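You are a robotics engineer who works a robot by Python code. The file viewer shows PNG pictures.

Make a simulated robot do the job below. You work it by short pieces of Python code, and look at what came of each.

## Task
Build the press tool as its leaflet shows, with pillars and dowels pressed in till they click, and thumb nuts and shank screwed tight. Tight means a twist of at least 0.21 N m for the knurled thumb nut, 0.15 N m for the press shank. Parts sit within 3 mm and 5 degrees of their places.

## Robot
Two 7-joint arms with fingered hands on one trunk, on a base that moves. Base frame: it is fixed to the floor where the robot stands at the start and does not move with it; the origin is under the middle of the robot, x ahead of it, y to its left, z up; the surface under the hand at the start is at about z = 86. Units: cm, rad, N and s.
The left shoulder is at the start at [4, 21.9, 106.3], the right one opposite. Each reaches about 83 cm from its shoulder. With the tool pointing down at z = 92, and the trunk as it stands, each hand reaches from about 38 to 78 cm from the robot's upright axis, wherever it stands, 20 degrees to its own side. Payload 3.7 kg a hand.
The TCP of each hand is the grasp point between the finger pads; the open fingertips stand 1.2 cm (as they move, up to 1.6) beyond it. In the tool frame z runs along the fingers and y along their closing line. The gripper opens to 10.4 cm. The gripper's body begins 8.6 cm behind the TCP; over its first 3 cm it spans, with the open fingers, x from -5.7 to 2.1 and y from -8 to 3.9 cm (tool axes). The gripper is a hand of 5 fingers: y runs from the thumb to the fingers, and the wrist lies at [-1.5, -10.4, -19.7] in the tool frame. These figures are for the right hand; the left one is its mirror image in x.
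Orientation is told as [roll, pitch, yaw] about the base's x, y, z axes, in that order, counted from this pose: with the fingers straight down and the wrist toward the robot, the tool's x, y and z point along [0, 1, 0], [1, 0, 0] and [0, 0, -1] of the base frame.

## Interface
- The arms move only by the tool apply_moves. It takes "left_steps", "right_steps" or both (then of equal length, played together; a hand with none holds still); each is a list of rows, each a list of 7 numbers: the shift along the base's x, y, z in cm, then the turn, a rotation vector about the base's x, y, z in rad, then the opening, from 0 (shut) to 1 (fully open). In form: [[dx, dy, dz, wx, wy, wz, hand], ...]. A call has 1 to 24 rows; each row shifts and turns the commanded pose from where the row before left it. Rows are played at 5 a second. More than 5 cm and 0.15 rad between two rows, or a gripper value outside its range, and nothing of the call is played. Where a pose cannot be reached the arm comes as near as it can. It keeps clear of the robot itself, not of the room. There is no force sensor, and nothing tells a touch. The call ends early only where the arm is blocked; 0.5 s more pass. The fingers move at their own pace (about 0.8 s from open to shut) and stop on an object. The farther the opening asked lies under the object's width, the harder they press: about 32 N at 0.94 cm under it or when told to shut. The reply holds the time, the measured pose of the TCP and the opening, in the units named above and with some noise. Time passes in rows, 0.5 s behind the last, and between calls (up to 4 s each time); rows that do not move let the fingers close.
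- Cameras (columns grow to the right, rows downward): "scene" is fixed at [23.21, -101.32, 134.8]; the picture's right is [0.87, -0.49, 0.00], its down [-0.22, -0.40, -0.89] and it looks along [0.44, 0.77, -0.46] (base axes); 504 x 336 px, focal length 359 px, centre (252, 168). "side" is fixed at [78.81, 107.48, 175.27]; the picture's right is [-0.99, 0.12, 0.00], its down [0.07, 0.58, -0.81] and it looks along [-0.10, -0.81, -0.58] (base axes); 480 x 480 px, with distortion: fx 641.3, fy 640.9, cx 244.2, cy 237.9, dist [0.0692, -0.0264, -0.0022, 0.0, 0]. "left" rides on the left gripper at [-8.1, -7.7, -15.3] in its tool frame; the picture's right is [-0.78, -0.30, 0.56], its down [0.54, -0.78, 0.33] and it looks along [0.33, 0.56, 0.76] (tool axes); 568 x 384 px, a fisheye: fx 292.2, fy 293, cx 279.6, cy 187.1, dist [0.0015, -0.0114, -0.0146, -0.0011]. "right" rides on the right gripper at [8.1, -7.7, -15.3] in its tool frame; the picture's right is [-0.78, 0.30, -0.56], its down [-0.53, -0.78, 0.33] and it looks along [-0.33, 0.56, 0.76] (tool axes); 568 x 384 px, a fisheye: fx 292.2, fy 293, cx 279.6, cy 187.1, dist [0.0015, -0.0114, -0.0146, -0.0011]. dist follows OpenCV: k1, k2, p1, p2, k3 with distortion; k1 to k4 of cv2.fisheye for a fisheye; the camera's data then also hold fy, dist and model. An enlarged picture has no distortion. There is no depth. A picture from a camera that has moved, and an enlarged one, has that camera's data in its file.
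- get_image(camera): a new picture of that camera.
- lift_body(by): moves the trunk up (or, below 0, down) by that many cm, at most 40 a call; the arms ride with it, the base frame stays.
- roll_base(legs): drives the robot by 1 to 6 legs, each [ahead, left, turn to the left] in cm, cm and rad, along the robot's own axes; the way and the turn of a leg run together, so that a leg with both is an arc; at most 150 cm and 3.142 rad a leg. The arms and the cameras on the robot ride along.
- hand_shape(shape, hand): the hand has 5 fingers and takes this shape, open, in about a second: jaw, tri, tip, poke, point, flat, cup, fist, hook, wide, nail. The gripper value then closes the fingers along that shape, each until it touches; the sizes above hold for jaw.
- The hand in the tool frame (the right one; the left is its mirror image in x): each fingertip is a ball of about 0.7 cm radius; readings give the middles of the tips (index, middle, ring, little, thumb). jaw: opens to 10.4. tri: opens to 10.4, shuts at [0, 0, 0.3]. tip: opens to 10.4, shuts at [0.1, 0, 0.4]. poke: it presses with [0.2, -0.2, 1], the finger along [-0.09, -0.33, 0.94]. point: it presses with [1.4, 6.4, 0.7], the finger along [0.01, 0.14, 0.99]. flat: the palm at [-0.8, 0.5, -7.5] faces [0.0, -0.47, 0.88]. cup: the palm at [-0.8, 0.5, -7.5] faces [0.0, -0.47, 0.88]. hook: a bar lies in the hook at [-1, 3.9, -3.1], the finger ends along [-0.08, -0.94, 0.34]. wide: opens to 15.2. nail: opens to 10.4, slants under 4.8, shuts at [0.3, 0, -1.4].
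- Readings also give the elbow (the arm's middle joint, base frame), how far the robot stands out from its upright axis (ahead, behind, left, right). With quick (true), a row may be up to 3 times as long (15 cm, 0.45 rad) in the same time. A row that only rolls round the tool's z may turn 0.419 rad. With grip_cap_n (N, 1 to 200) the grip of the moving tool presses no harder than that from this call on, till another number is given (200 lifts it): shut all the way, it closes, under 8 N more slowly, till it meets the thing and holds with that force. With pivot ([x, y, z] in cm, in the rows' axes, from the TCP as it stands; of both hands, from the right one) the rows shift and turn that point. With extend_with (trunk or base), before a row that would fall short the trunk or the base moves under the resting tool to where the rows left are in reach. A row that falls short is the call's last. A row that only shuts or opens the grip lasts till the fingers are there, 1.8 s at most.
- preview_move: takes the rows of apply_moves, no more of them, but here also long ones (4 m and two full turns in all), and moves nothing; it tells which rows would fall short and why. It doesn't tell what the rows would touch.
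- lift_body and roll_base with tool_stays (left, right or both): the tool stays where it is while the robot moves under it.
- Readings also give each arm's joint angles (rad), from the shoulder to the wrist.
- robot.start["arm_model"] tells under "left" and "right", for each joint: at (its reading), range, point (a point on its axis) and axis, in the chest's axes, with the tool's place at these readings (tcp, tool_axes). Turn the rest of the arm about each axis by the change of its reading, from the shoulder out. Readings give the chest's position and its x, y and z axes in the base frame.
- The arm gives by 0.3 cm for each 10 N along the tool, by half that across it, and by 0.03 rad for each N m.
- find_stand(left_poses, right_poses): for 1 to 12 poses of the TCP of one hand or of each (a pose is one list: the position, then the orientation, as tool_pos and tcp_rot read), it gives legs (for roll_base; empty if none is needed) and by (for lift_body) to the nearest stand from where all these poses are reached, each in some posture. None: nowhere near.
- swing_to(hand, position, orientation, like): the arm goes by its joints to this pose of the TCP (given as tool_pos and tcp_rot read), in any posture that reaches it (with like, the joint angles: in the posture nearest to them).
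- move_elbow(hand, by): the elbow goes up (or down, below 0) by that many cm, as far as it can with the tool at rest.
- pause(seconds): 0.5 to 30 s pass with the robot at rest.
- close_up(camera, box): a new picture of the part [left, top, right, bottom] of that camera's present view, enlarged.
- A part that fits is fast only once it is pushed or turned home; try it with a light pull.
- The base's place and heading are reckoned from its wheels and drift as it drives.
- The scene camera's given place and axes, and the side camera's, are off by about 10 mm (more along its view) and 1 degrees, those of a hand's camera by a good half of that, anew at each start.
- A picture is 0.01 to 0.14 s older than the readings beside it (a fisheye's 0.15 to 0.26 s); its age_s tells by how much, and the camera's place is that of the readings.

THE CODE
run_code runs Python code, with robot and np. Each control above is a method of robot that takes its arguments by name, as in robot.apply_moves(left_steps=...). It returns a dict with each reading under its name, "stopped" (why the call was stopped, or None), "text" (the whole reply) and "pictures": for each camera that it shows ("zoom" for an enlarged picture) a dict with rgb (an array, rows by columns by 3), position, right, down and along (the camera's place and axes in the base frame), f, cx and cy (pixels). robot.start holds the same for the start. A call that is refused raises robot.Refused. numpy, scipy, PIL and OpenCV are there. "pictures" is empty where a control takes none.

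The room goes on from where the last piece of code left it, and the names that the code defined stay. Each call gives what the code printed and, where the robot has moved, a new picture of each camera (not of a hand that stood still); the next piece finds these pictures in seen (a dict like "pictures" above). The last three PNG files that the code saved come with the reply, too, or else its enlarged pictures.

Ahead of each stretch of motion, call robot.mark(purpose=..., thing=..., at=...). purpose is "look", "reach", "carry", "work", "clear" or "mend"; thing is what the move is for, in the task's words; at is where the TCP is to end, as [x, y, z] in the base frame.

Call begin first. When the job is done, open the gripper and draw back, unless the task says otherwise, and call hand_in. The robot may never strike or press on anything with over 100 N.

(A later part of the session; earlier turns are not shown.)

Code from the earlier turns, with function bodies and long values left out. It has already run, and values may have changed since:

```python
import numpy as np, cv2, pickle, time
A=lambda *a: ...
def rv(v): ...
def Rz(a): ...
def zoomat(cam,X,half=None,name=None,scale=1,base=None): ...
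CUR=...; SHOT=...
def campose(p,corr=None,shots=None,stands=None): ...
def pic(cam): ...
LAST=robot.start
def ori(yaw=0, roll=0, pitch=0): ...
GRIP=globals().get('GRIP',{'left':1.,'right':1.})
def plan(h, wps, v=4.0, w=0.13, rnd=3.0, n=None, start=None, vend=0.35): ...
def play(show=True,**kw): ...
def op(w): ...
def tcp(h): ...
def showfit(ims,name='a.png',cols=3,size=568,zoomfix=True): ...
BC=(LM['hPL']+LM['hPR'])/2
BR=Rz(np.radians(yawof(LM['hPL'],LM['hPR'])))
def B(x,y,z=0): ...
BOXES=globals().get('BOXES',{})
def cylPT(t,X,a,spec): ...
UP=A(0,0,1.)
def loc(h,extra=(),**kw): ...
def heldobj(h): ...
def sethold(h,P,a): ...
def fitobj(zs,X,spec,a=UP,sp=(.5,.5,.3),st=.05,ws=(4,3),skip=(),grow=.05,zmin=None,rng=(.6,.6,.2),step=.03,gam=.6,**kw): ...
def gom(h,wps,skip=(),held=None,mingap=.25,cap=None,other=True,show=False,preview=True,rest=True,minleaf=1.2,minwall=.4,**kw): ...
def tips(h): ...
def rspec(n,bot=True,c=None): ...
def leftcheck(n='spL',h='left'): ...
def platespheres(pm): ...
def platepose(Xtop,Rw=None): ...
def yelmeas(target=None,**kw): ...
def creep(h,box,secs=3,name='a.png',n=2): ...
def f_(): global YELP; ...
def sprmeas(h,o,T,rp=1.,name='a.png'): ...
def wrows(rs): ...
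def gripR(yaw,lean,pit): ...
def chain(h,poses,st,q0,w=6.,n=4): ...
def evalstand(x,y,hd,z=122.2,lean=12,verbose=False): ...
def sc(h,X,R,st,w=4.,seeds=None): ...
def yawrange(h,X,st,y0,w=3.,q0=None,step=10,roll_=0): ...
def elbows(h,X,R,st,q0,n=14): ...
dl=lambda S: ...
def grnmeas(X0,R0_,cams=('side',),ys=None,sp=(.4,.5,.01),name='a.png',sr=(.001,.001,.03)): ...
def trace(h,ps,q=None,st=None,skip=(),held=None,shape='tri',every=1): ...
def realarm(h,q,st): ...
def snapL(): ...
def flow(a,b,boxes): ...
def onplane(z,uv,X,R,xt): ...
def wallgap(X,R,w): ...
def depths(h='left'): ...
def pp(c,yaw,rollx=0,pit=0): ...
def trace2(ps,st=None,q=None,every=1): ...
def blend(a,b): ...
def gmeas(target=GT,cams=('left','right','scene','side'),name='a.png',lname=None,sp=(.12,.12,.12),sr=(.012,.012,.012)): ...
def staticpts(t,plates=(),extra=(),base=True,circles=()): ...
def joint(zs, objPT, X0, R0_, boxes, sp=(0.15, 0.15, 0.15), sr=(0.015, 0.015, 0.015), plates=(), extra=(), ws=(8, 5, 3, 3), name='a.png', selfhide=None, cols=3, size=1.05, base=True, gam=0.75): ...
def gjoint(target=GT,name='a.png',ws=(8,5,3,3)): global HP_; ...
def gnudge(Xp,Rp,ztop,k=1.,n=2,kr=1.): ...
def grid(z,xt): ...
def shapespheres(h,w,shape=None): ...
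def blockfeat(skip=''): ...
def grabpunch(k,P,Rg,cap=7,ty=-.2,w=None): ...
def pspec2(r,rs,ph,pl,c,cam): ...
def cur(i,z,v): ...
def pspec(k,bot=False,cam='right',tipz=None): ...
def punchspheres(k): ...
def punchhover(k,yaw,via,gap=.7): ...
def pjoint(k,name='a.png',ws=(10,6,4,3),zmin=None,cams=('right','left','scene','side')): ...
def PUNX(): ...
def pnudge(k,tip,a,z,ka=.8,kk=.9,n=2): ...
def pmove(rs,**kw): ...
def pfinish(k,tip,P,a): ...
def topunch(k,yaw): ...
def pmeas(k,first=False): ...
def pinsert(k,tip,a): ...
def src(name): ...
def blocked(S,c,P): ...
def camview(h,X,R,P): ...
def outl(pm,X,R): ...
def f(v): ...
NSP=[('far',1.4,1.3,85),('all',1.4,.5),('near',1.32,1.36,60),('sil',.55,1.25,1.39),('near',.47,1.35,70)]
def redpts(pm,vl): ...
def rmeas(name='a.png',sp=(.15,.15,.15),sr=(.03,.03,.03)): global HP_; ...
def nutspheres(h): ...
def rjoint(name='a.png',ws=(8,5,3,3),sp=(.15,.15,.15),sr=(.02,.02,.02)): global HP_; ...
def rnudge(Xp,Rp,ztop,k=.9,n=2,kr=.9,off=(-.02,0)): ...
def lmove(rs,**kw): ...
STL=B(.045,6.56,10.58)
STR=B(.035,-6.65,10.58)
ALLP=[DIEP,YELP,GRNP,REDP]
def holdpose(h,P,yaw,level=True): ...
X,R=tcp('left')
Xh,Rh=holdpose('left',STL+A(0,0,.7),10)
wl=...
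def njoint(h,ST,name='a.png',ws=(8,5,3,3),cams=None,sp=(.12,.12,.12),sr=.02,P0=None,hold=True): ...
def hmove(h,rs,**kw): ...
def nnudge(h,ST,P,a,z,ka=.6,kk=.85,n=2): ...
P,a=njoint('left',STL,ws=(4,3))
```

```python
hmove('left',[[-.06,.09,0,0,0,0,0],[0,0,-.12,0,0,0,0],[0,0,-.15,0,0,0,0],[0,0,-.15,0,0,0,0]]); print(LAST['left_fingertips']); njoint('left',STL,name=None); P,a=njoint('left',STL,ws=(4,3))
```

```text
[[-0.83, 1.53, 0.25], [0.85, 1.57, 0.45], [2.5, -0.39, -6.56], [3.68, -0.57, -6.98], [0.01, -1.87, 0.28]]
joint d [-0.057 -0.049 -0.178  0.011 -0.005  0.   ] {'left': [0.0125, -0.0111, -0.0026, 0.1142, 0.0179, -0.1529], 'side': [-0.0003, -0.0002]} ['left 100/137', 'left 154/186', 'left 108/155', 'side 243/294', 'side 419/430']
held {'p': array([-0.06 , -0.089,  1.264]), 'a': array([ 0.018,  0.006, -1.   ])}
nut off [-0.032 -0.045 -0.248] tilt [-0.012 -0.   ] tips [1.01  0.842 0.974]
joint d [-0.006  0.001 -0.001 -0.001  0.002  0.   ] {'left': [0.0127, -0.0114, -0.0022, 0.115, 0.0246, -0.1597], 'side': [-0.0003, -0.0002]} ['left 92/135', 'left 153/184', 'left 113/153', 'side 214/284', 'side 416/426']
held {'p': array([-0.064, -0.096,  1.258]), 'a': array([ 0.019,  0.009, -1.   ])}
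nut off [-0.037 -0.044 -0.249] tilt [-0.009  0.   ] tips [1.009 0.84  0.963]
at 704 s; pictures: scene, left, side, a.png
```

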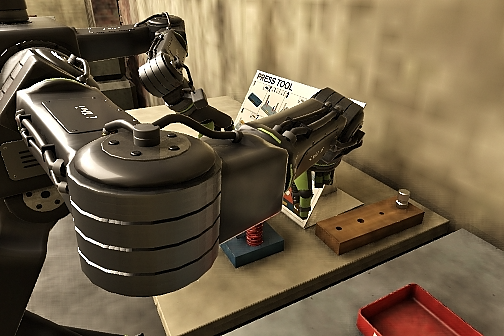

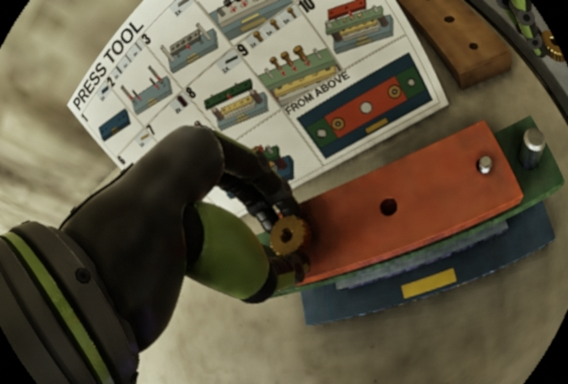

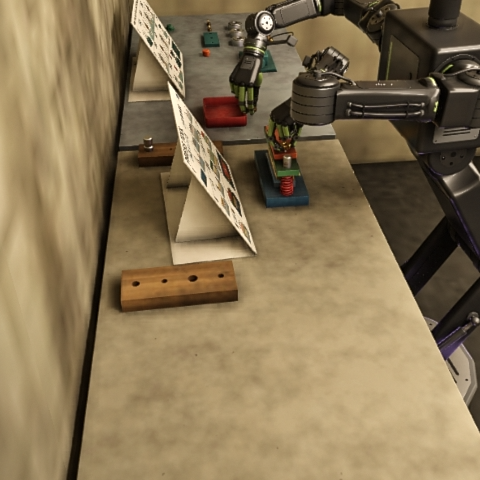

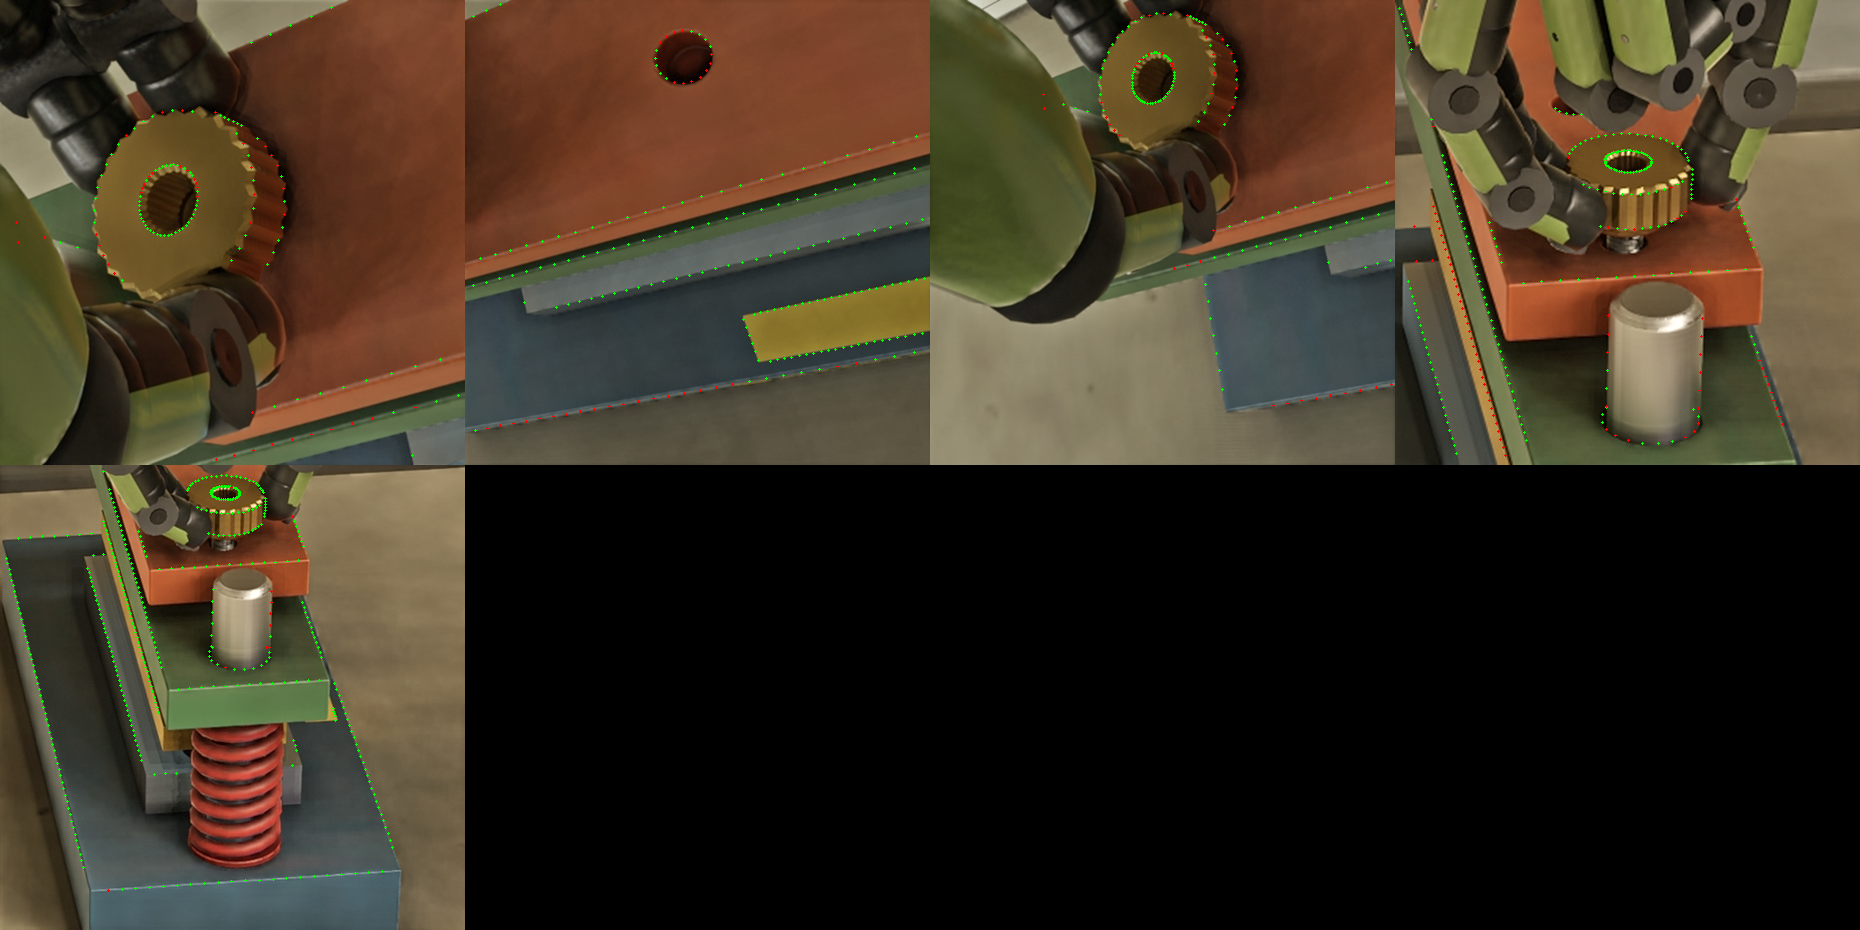

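```python
def turnrows(h,ang,dz,g=0.,C=None,w=.148,ramp=(.45,.8)):
    # rows that turn the tool by ang about the upright axis through C
    X,R=tcp(h); C=X if C is None else C; n=max(int(np.ceil(abs(ang)/w+2*(len(ramp)-sum(ramp)))),2*len(ramp)); k=np.ones(n); k[:len(ramp)]=ramp; k[n-len(ramp):]=ramp[::-1]; k=k/k.sum(); d=(X-C)*A(1,1,0); rs=[]
    for f in k:
        d2=Rz(ang*f)@d; rs.append([*(d2-d)[:2],dz*f,0,0,ang*f,g]); d=d2
    return rs
def yawof(h):
    R=tcp(h)[1]; return np.degrees(np.arctan2(R[1,1],R[0,1]))
rs=[[0,0,-.1,0,0,0,0]]+turnrows('left',-np.pi,-.07,C=P); print(len(rs))
print([l for l in robot.preview_move(left_steps=wrows(rs))['text'].split('\n') if 'fingertips' not in l])
robot.mark(purpose="work", thing="left thumb nut", at=[float(v) for v in STL+A(0,0,.6)])
hmove('left',rs); print(tcp('left')[0],yawof('left'),LAST['left_joint angles'],LAST['left_fingertips'])
P,a=heldobj('left'); loc('left',plates=ALLP,name=None,boxes=[(P+a*1.4,np.eye(3),(1.3,1.3,1.4))]); njoint('left',STL,name=None); P,a=njoint('left',STL,ws=(4,3))
```

```text
24
['every row is in reach']
[ 51.894 -34.207 100.078] -169.90729427394803 [1.506, -0.014, -1.552, 1.311, 2.152, -1.646, -1.684] [[-0.81, 1.7, 0.27], [0.85, 1.62, 0.32], [2.5, -0.39, -6.56], [3.68, -0.57, -6.98], [0.01, -1.87, 0.28]]
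located left d [-0.398 -0.274 -0.693] [ 0.007 -0.044 -0.001] good 110/174 tcp [ 51.389 -34.509  99.539]
joint d [ 0.065  0.09   0.07   0.014 -0.01  -0.   ] {'left': [0.0098, -0.027, 0.0005, -0.3738, -0.3074, -0.8038], 'side': [-0.0002, -0.0001]} ['left 108/132', 'left 113/148', 'left 86/111', 'side 238/331', 'side 390/442']
held {'p': array([-0.17 , -0.184,  1.079]), 'a': array([ 0.025,  0.037, -0.999])}
nut off [-0.445 -0.283 -1.001] tilt [-0.052 -0.032] tips [0.863 0.852 0.74 ]
joint d [-0.02  -0.007 -0.017  0.001  0.004 -0.   ] {'left': [0.0099, -0.0279, 0.0008, -0.3829, -0.3089, -0.8117], 'side': [-0.0002, -0.0002]} ['left 99/133', 'left 114/150', 'left 88/108', 'side 233/340', 'side 390/443']
held {'p': array([-0.167, -0.171,  1.088]), 'a': array([ 0.027,  0.033, -0.999])}
nut off [-0.465 -0.291 -1.018] tilt [-0.048 -0.034] tips [0.862 0.854 0.756]
at 709 s; pictures: scene, left, side, a.png
```

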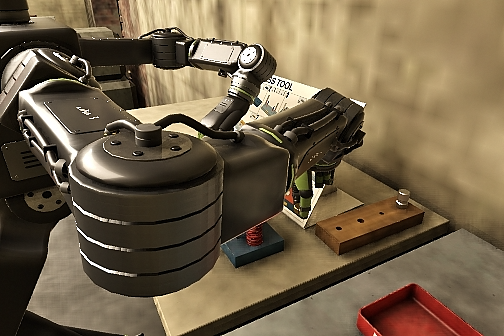

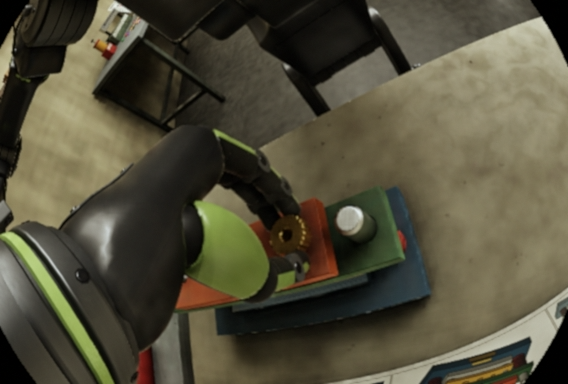

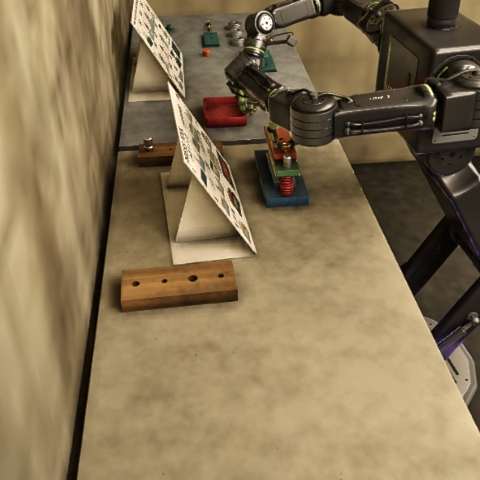

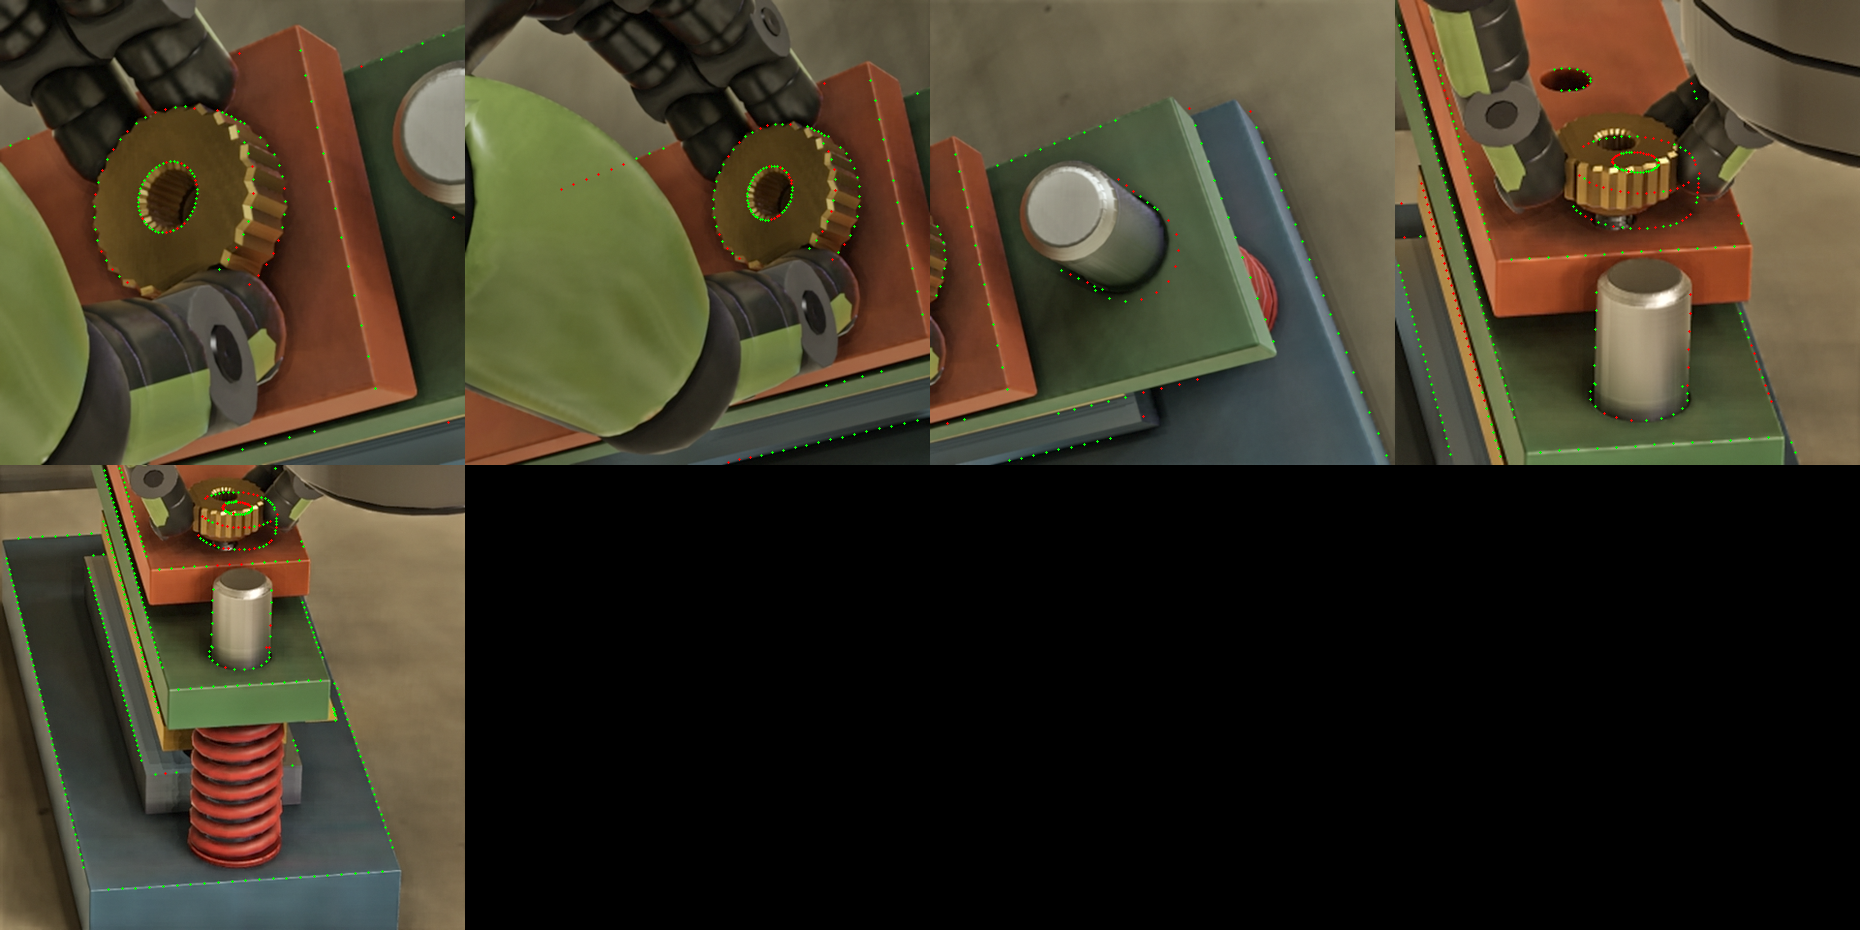

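```python
SHOT[CUR['left']]=np.zeros(6)
def nheight(ST,z0,cams=('side',),name='b.png',rng=.35):
    zs=[zoomat(c,ST+A(0,0,z0+.6),14 if c in('side','scene') else 36) for c in cams]
    Q,a,ims=fitobj(zs,ST+A(0,0,z0),NSP,sp=(.08,.03 if len(cams)==1 else .08,.3),st=.02,rng=(.12,.03 if len(cams)==1 else .12,rng),skip=tuple(BOXES)); showfit(ims,name=name,size=600); print('nut',(Q-ST)@BR,a[:2]); return Q,a
Q,a=nheight(STL,-.3)
P,a=njoint('left',STL,name=None,P0=(Q,UP),sp=(.05,.05,.08),sr=.01); P,a=njoint('left',STL,ws=(4,3)); print(tcp('left')[0]-STL)
```

```text
fit [ 52.039 -34.05   99.122  -0.006   0.002] ['side 99/111']
nut [ 0.005  0.017 -0.234] [-0.006  0.002]
joint d [-0.033 -0.014 -0.043  0.001 -0.008 -0.   ] {'left': [-0.0161, 0.0127, -0.0068, 0.1446, 0.0524, -0.0063], 'side': [-0.0002, -0.0001]} ['left 107/145', 'left 122/161', 'left 85/122', 'side 266/315', 'side 414/437']
held {'p': array([-0.127, -0.136,  1.157]), 'a': array([ 0.021,  0.032, -0.999])}
nut off [-0.027  0.002 -0.277] tilt [-0.008 -0.001] tips [0.931 0.913 0.824]
joint d [-0.031  0.002  0.006 -0.002  0.014  0.   ] {'left': [-0.0195, 0.0104, -0.0032, 0.1609, 0.0881, 0.0609], 'side': [-0.0002, -0.0001]} ['left 103/144', 'left 115/159', 'left 83/121', 'side 253/314', 'side 417/437']
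held {'p': array([-0.108, -0.082,  1.22 ]), 'a': array([ 0.025,  0.016, -1.   ])}
nut off [-0.059  0.003 -0.271] tilt [0.006 0.001] tips [0.962 0.952 0.913]
[-0.099 -0.081  0.953]
at 709 s; pictures: b.png, a.png
```

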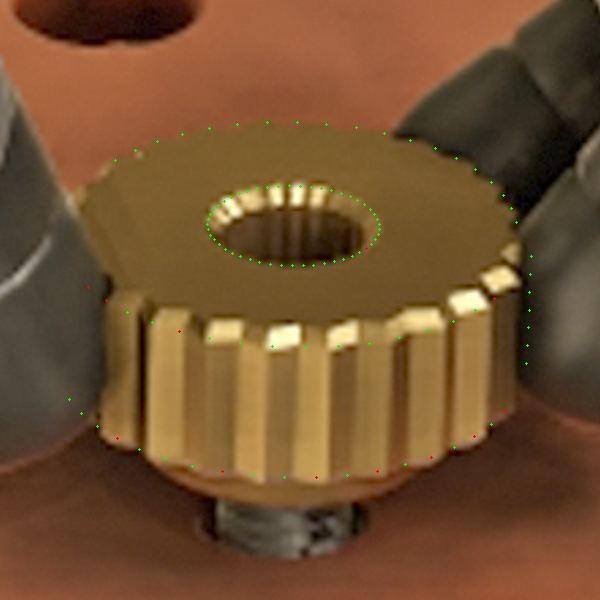

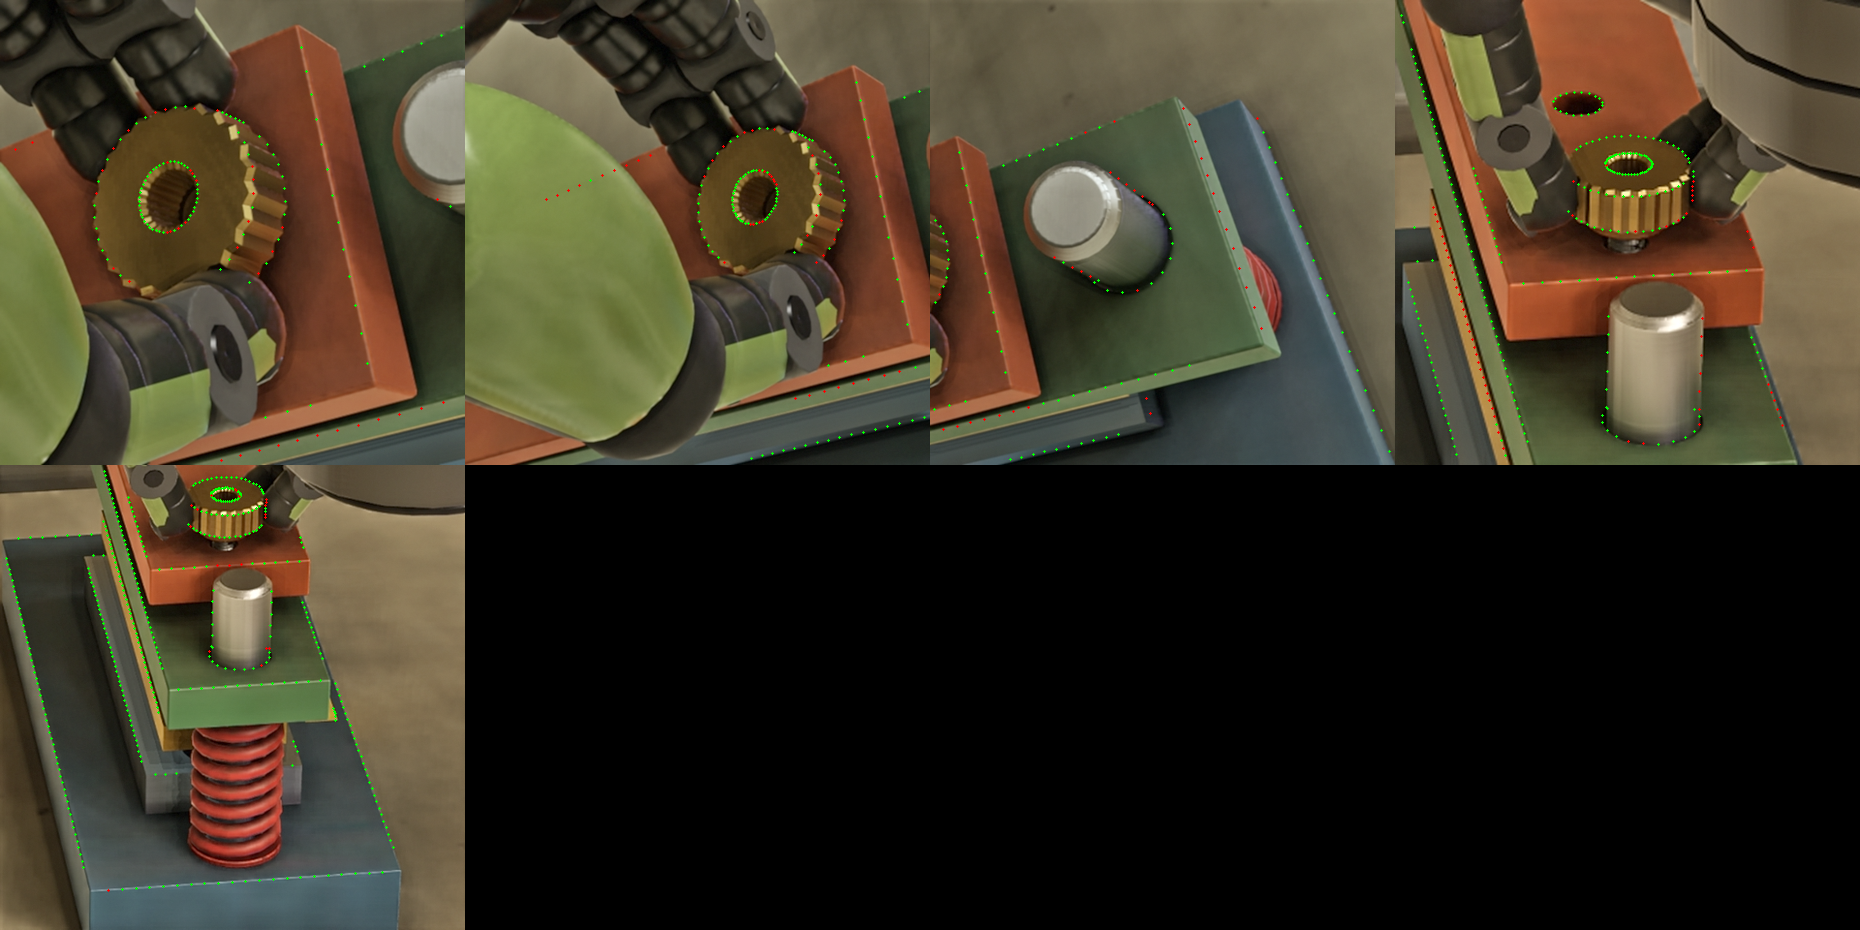

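```python
def cmdR(h): return tcp(h)[1]
def backrows(h,ang,dxyz=(0,0,0),w=3.9,lift=1.0,level=None,fast=.36):
    g=op(w); d=A(dxyz); lv=np.zeros(3) if level is None else A(level); s=np.sign(ang); a0=[.06,.13]; a1=[.14,.07]; m=abs(ang)-sum(a0)-sum(a1); n=int(np.ceil(m/fast+.6)); k=np.ones(n); k[0]=k[-1]=.7; k*=m/k.sum()
    rs=[[0,0,0,0,0,0,g]]
    for a_ in a0: rs.append([d[0]/2,d[1]/2,lift/2,lv[0]/2,lv[1]/2,s*a_,g])
    rs+=[[0,0,0,0,0,s*a_,g] for a_ in k]
    for a_ in a1: rs.append([0,0,(d[2]-lift)/2,0,0,s*a_,g])
    return rs
X,R=tcp('left'); print('tool z',R[:,2],'cmd tilt from first pose',Rh[:,2])
lv=np.cross(R[:,2],A(0,0,-1.))*.8; print(lv)
rs=backrows('left',np.pi,(0,0,.14),level=lv); print(np.round(rs,2))
try: hmove('left',rs)
except robot.Refused as e: print('refused',e)
print(tcp('left')[0]-STL,yawof('left'),LAST['left_joint angles'],tcp('left')[1][:,2])
Q,a=nheight(STL,-.27)
```

```text
tool z [-0.018 -0.029 -0.999] cmd tilt from first pose [ 0.005  0.007 -1.   ]
[ 0.023 -0.014  0.   ]
[[ 0.    0.    0.    0.    0.    0.    0.38]
 [ 0.    0.    0.5   0.01 -0.01  0.06  0.38]
 [ 0.    0.    0.5   0.01 -0.01  0.13  0.38]
 [ 0.    0.    0.    0.    0.    0.23  0.38]
 [ 0.    0.    0.    0.    0.    0.33  0.38]
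 [ 0.    0.    0.    0.    0.    0.33  0.38]
 [ 0.    0.    0.    0.    0.    0.33  0.38]
 [ 0.    0.    0.    0.    0.    0.33  0.38]
 [ 0.    0.    0.    0.    0.    0.33  0.38]
 [ 0.    0.    0.    0.    0.    0.33  0.38]
 [ 0.    0.    0.    0.    0.    0.33  0.38]
 [ 0.    0.    0.    0.    0.    0.23  0.38]
 [ 0.    0.   -0.43  0.    0.    0.14  0.38]
 [ 0.    0.   -0.43  0.    0.    0.07  0.38]]
[ 0.056 -0.1    1.211] 9.832803351440337 [1.653, -0.028, -1.681, 2.03, 1.066, -1.777, 2.145] [-0.028 -0.034 -0.999]
fit [ 52.065 -34.051  99.122  -0.008   0.002] ['side 103/122']
nut [ 0.031  0.017 -0.234] [-0.008  0.002]
at 714 s; pictures: scene, left, side, b.png
```

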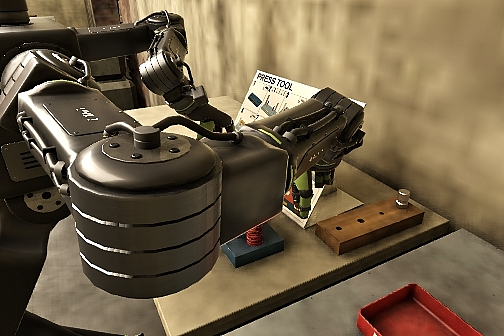

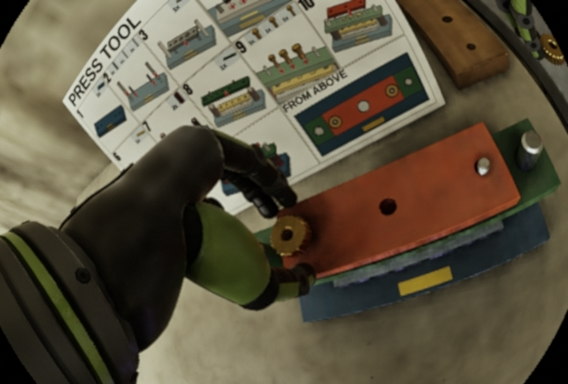

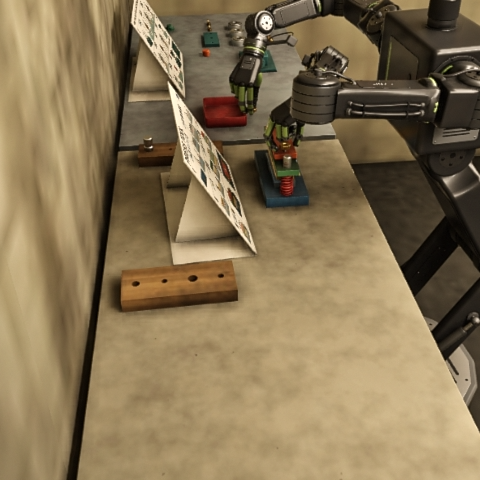

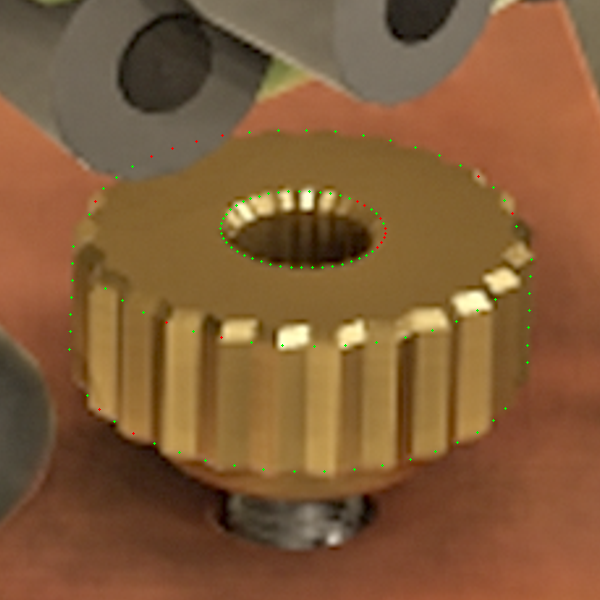

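```python
SHOT[CUR['left']]=A(0.012,-0.011,-0.002,0.1,0.03,-0.1)
def nutintool(h,Q,name='a.png',rng=.4):
    z=zoomat(h,Q+A(0,0,.8),40); Q2,a,ims=fitobj([z],Q,NSP,sp=(.3,.3,.01),st=.003,rng=(rng,rng,.01),skip=tuple(BOXES)); showfit(ims,name=name,size=500); X,R=tcp(h); print('in tool',(Q2-X)@R,'world shift wanted',(Q2-X)[:2]); return Q2
P,a=njoint('left',STL,name=None,P0=(Q,UP),sp=(.05,.05,.05),sr=.01,hold=False); P,a=njoint('left',STL,ws=(4,3),P0=(P,a),sp=(.05,.05,.05),sr=.01,hold=False); X,R=tcp('left'); print((P-X)@R,R[:,2],LAST['left_fingertips'])
```

```text
joint d [-0.038  0.107  0.007  0.004  0.005  0.   ] {'left': [0.0111, -0.0112, -0.0022, 0.0126, 0.1698, -0.0384], 'side': [-0.0002, -0.0002]} ['left 57/148', 'left 159/186', 'left 61/160', 'side 242/278', 'side 402/422']
nut off [-0.01   0.123 -0.227] tilt [ 0.005 -0.004] tips [0.915 0.953 1.03 ]
joint d [-0.001 -0.015 -0.005 -0.     0.005  0.   ] {'left': [0.0108, -0.0115, -0.0022, 0.018, 0.1785, -0.055], 'side': [-0.0002, -0.0002]} ['left 49/149', 'left 162/188', 'left 59/161', 'side 242/282', 'side 402/425']
nut off [-0.01   0.108 -0.232] tilt [ 0.01  -0.004] tips [0.916 0.953 1.005]
[0.105 0.105 1.322] [-0.006 -0.004 -1.   ] [[-0.87, 2.61, 0.42], [0.77, 2.65, 0.37], [2.52, -0.75, -5.56], [3.62, -0.78, -6.2], [0.03, -2.79, 0.31]]
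at 714 s; pictures: a.png
```

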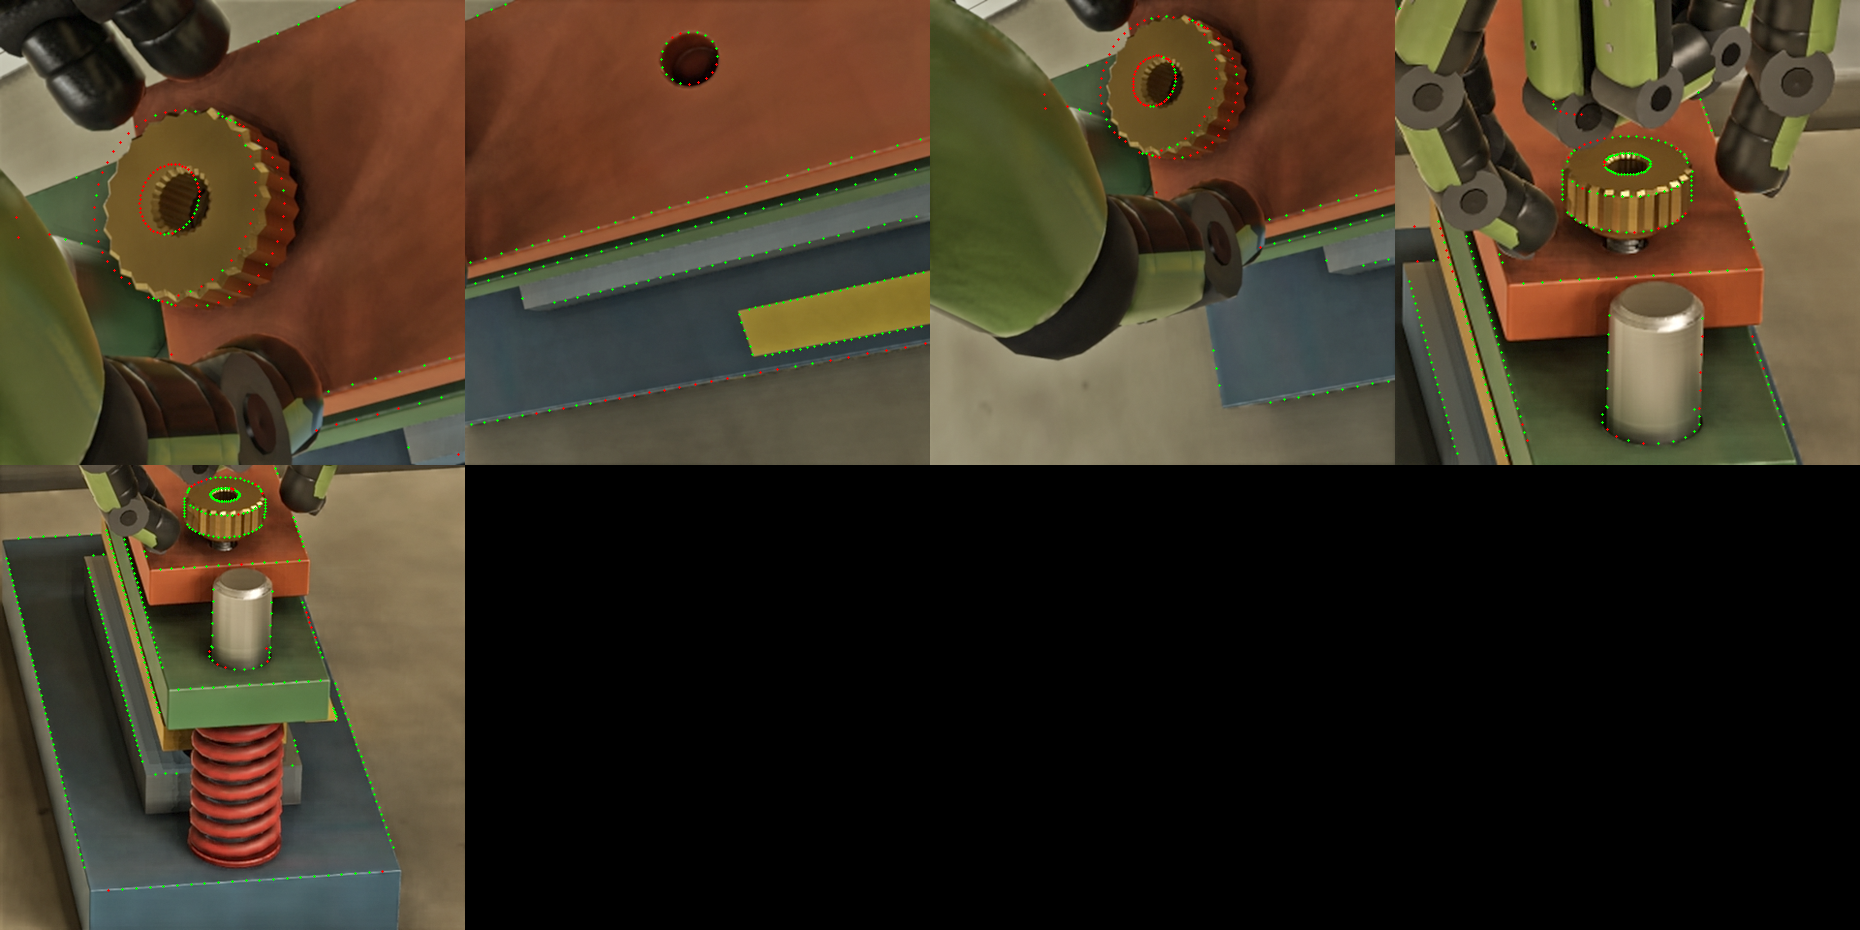

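```python
Q2=nutintool('left',Q,name='c.png')
def stroke(h,ang,press=.15,adv=.06,cap=15,C=None):
    hmove(h,[[0,0,0,0,0,0,0]],grip_cap_n=cap,rest=False)
    X,R=tcp(h); rs=turnrows(h,ang,-adv,C=X+R@A(-.06 if h=='left' else .04,-.05,0) if C is None else C)
    for i,f in enumerate((.6,.4)): rs[i][2]-=press*f
    hmove(h,rs); print('end',tcp(h)[0],'yaw %.1f'%yawof(h),LAST[h+'_fingertips'])
stroke('left',-np.pi); Q,a=nheight(STL,-.28)
```

```text
fit [ 51.937 -34.151  99.134  -0.002   0.001] ['left 82/122']
in tool [-0.069 -0.016  1.312] world shift wanted [-0.012 -0.076]
end [ 51.737 -34.021 100.196] yaw -170.2 [[-1.0, 1.59, 0.44], [0.92, 1.63, 0.26], [2.49, -0.53, -6.65], [3.76, -0.49, -7.04], [-0.1, -1.84, 0.29]]
fit [ 52.043 -34.082  99.044  -0.007  -0.001] ['side 98/108']
nut [ 0.009 -0.014 -0.312] [-0.007 -0.001]
at 721 s; pictures: scene, left, side, c.png, b.png
```

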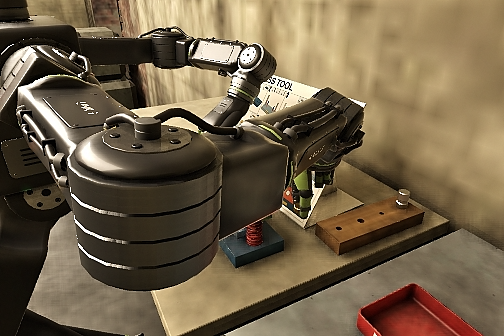

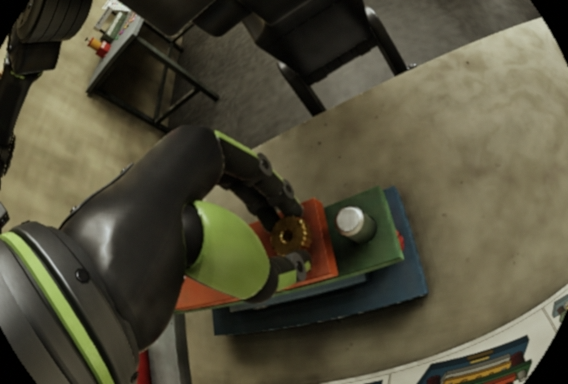

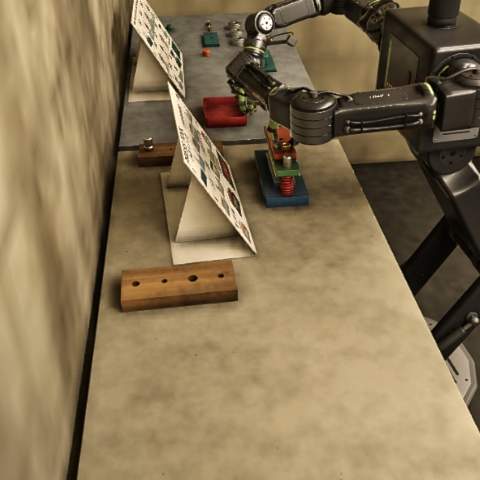

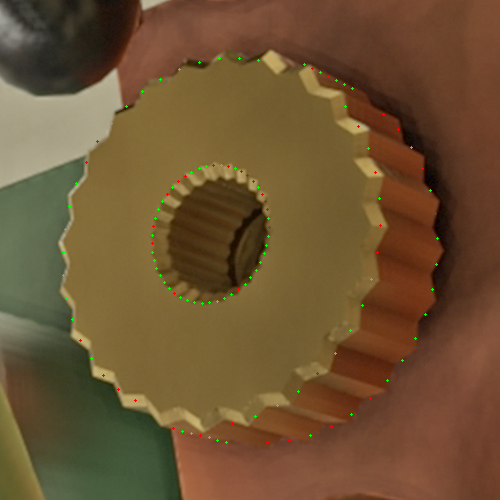

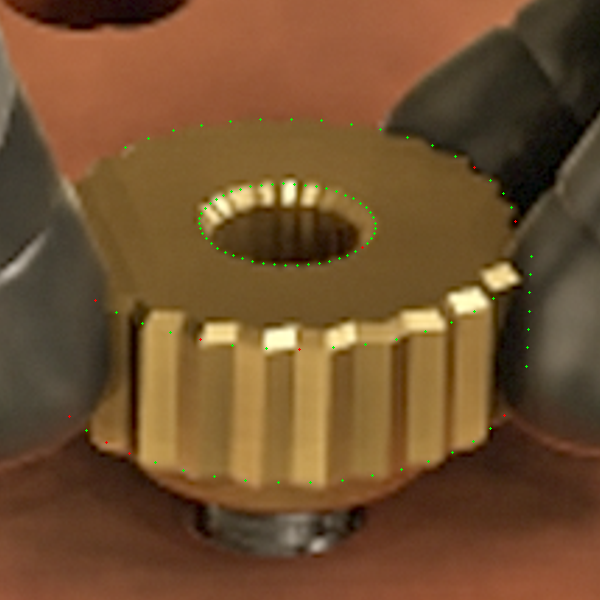

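```python
def nheight(ST,z0,cam='side',name='b.png',rng=.2,half=14):
    z=zoomat(cam,ST+A(0,0,z0+.6),half); vd=(ST-campose(z)[1])*A(1,1,0); vd/=np.linalg.norm(vd)
    Q,a,ims=fitobj([z],ST+A(0,0,z0),NSP,sp=(.08,.03,.3),st=.01,rng=(.12,.03,rng),skip=tuple(BOXES),verbose=False)
    if name: showfit(ims,name=name,size=600)
    d=Q-ST; el=(ST-campose(z)[1]); t=-el[2]/np.hypot(*el[:2]); zz=d[2]+(d@vd)*t; print('nut z %.3f side %.3f tilt'%(zz,np.cross(vd,d)[2]),np.round(a[:2],3),'good',len(ims[0][1][0][1])); return zz
zz=nheight(STL,-.3)
rs=backrows('left',np.radians(192),(0,0,.15)); print(len(rs),[l for l in robot.preview_move(left_steps=wrows(rs))['text'].split('\n') if 'fingertips' not in l])
hmove('left',rs); print(yawof('left'),LAST['left_joint angles']); Q2=nutintool('left',STL+A(0,0,zz),name='c.png')
rs=turnrows('left',-np.radians(220),0)[::2]; rs=[list(2*A(r)) for r in rs]; print([l for l in robot.preview_move(left_steps=wrows(rs))['text'].split('\n') if 'fingertips' not in l])
```

```text
nut z -0.305 side 0.012 tilt [-0.008  0.   ] good 96
14 ['every row is in reach']
22.04320864941538 [1.62, -0.096, -1.665, 1.953, 1.117, -1.899, 2.32]
fit [ 51.908 -34.145  99.048   0.002   0.001] ['left 74/122']
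in tool [0.04  0.106 1.382] world shift wanted [0.085 0.067]
['every row is in reach']
at 726 s; pictures: scene, left, side, b.png, c.png
```

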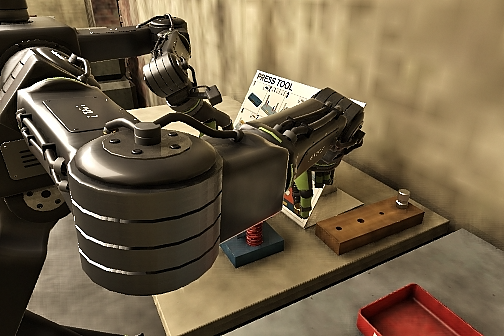

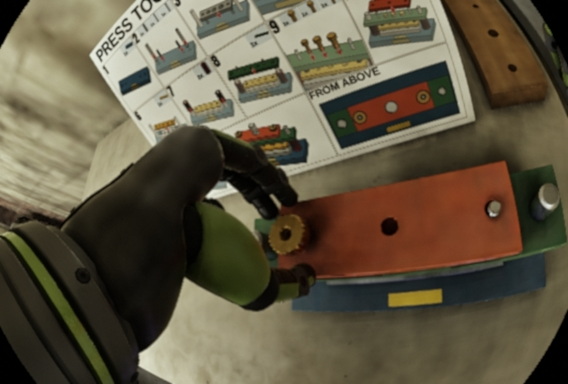

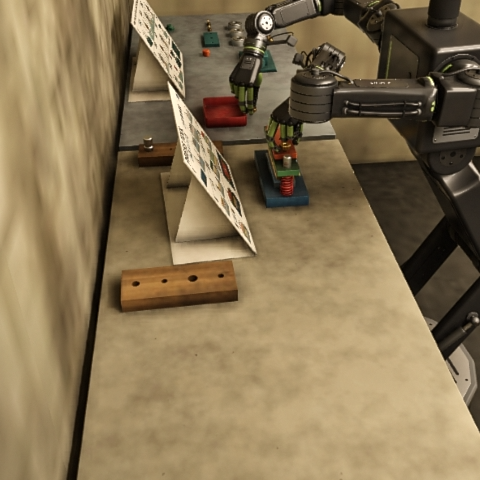

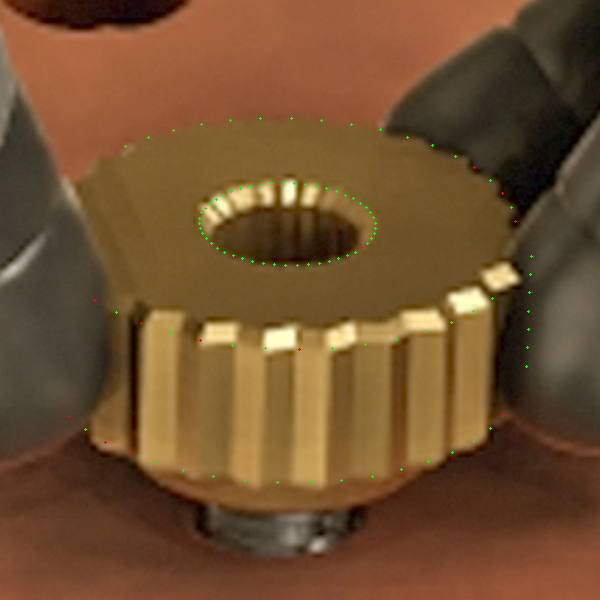

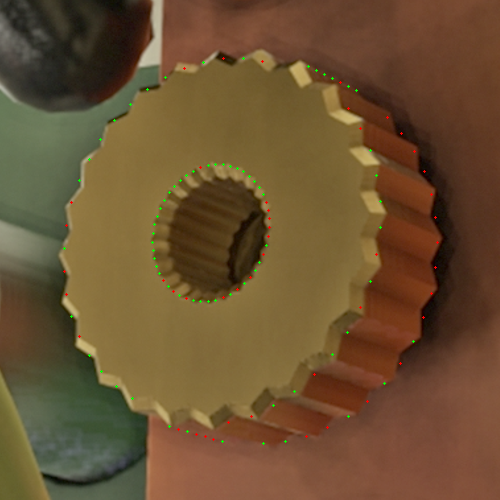

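```python
def stroke(h,ang,dz=-.08,cap=15,w=.19,pre=None):
    s=np.sign(ang); a0=[.06,.13]; a1=[.12,.06]; m=abs(ang)-sum(a0)-sum(a1); n=int(np.ceil(m/w))
    rs=([[*pre,0,0,0,GRIP[h]]] if pre is not None else [])+[[0,0,0,0,0,0,0]]+[[0,0,dz/2,0,0,s*a_,0] for a_ in a0]+[[0,0,0,0,0,s*m/n,0]]*n+[[0,0,0,0,0,s*a_,0] for a_ in a1]
    hmove(h,rs,grip_cap_n=cap); print(len(rs),'rows, end yaw %.1f'%yawof(h),'q',LAST[h+'_joint angles'],'tips',[LAST[h+'_fingertips'][i] for i in(0,1,4)])
X,R=tcp('left'); pre=R@A(.07,.09,.04)
ANG=np.radians(216)
stroke('left',-ANG,pre=pre,w=.2); zz=nheight(STL,zz-.07)
for i in range(2):
    hmove('left',backrows('left',ANG,(0,0,.005))); zz2=nheight(STL,zz,name=None); Q2=nutintool('left',STL+A(0,0,zz),name='c.png')
    X,R=tcp('left'); e=(Q2-X)@R; assert np.hypot(e[0],e[1])<.3
    stroke('left',-ANG,w=.2); zz=nheight(STL,zz-.07)
```

```text
23 rows, end yaw 166.1 q [1.518, -0.154, -1.58, 1.199, 2.077, -1.864, -2.014] tips [[-0.93, 1.49, 0.51], [0.87, 1.55, 0.35], [0.01, -1.91, 0.33]]
nut z -0.380 side 0.019 tilt [ 0.001 -0.003] good 102
nut z -0.369 side 0.003 tilt [0.007 0.007] good 99
fit [ 51.907 -34.145  98.973  -0.001   0.001] ['left 65/122']
in tool [-0.078 -0.     1.193] world shift wanted [ 0.031 -0.08 ]
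22 rows, end yaw 166.0 q [1.536, -0.152, -1.583, 1.199, 2.098, -1.862, -2.018] tips [[-0.87, 1.62, 0.43], [0.99, 1.56, 0.45], [-0.09, -1.88, 0.29]]
nut z -0.453 side 0.007 tilt [-0.003 -0.003] good 99
nut z -0.448 side 0.012 tilt [-0.     0.002] good 100
fit [ 51.877 -34.152  98.898   0.002   0.002] ['left 72/122']
in tool [-0.23  -0.029  1.226] world shift wanted [ 0.057 -0.232]
22 rows, end yaw 165.8 q [1.539, -0.157, -1.592, 1.196, 2.1, -1.859, -2.023] tips [[-0.88, 1.74, 0.3], [0.95, 1.46, 0.45], [-0.15, -1.74, 0.28]]
nut z -0.527 side 0.025 tilt [-0.002 -0.004] good 98
at 754 s; pictures: scene, left, side, c.png, b.png
```

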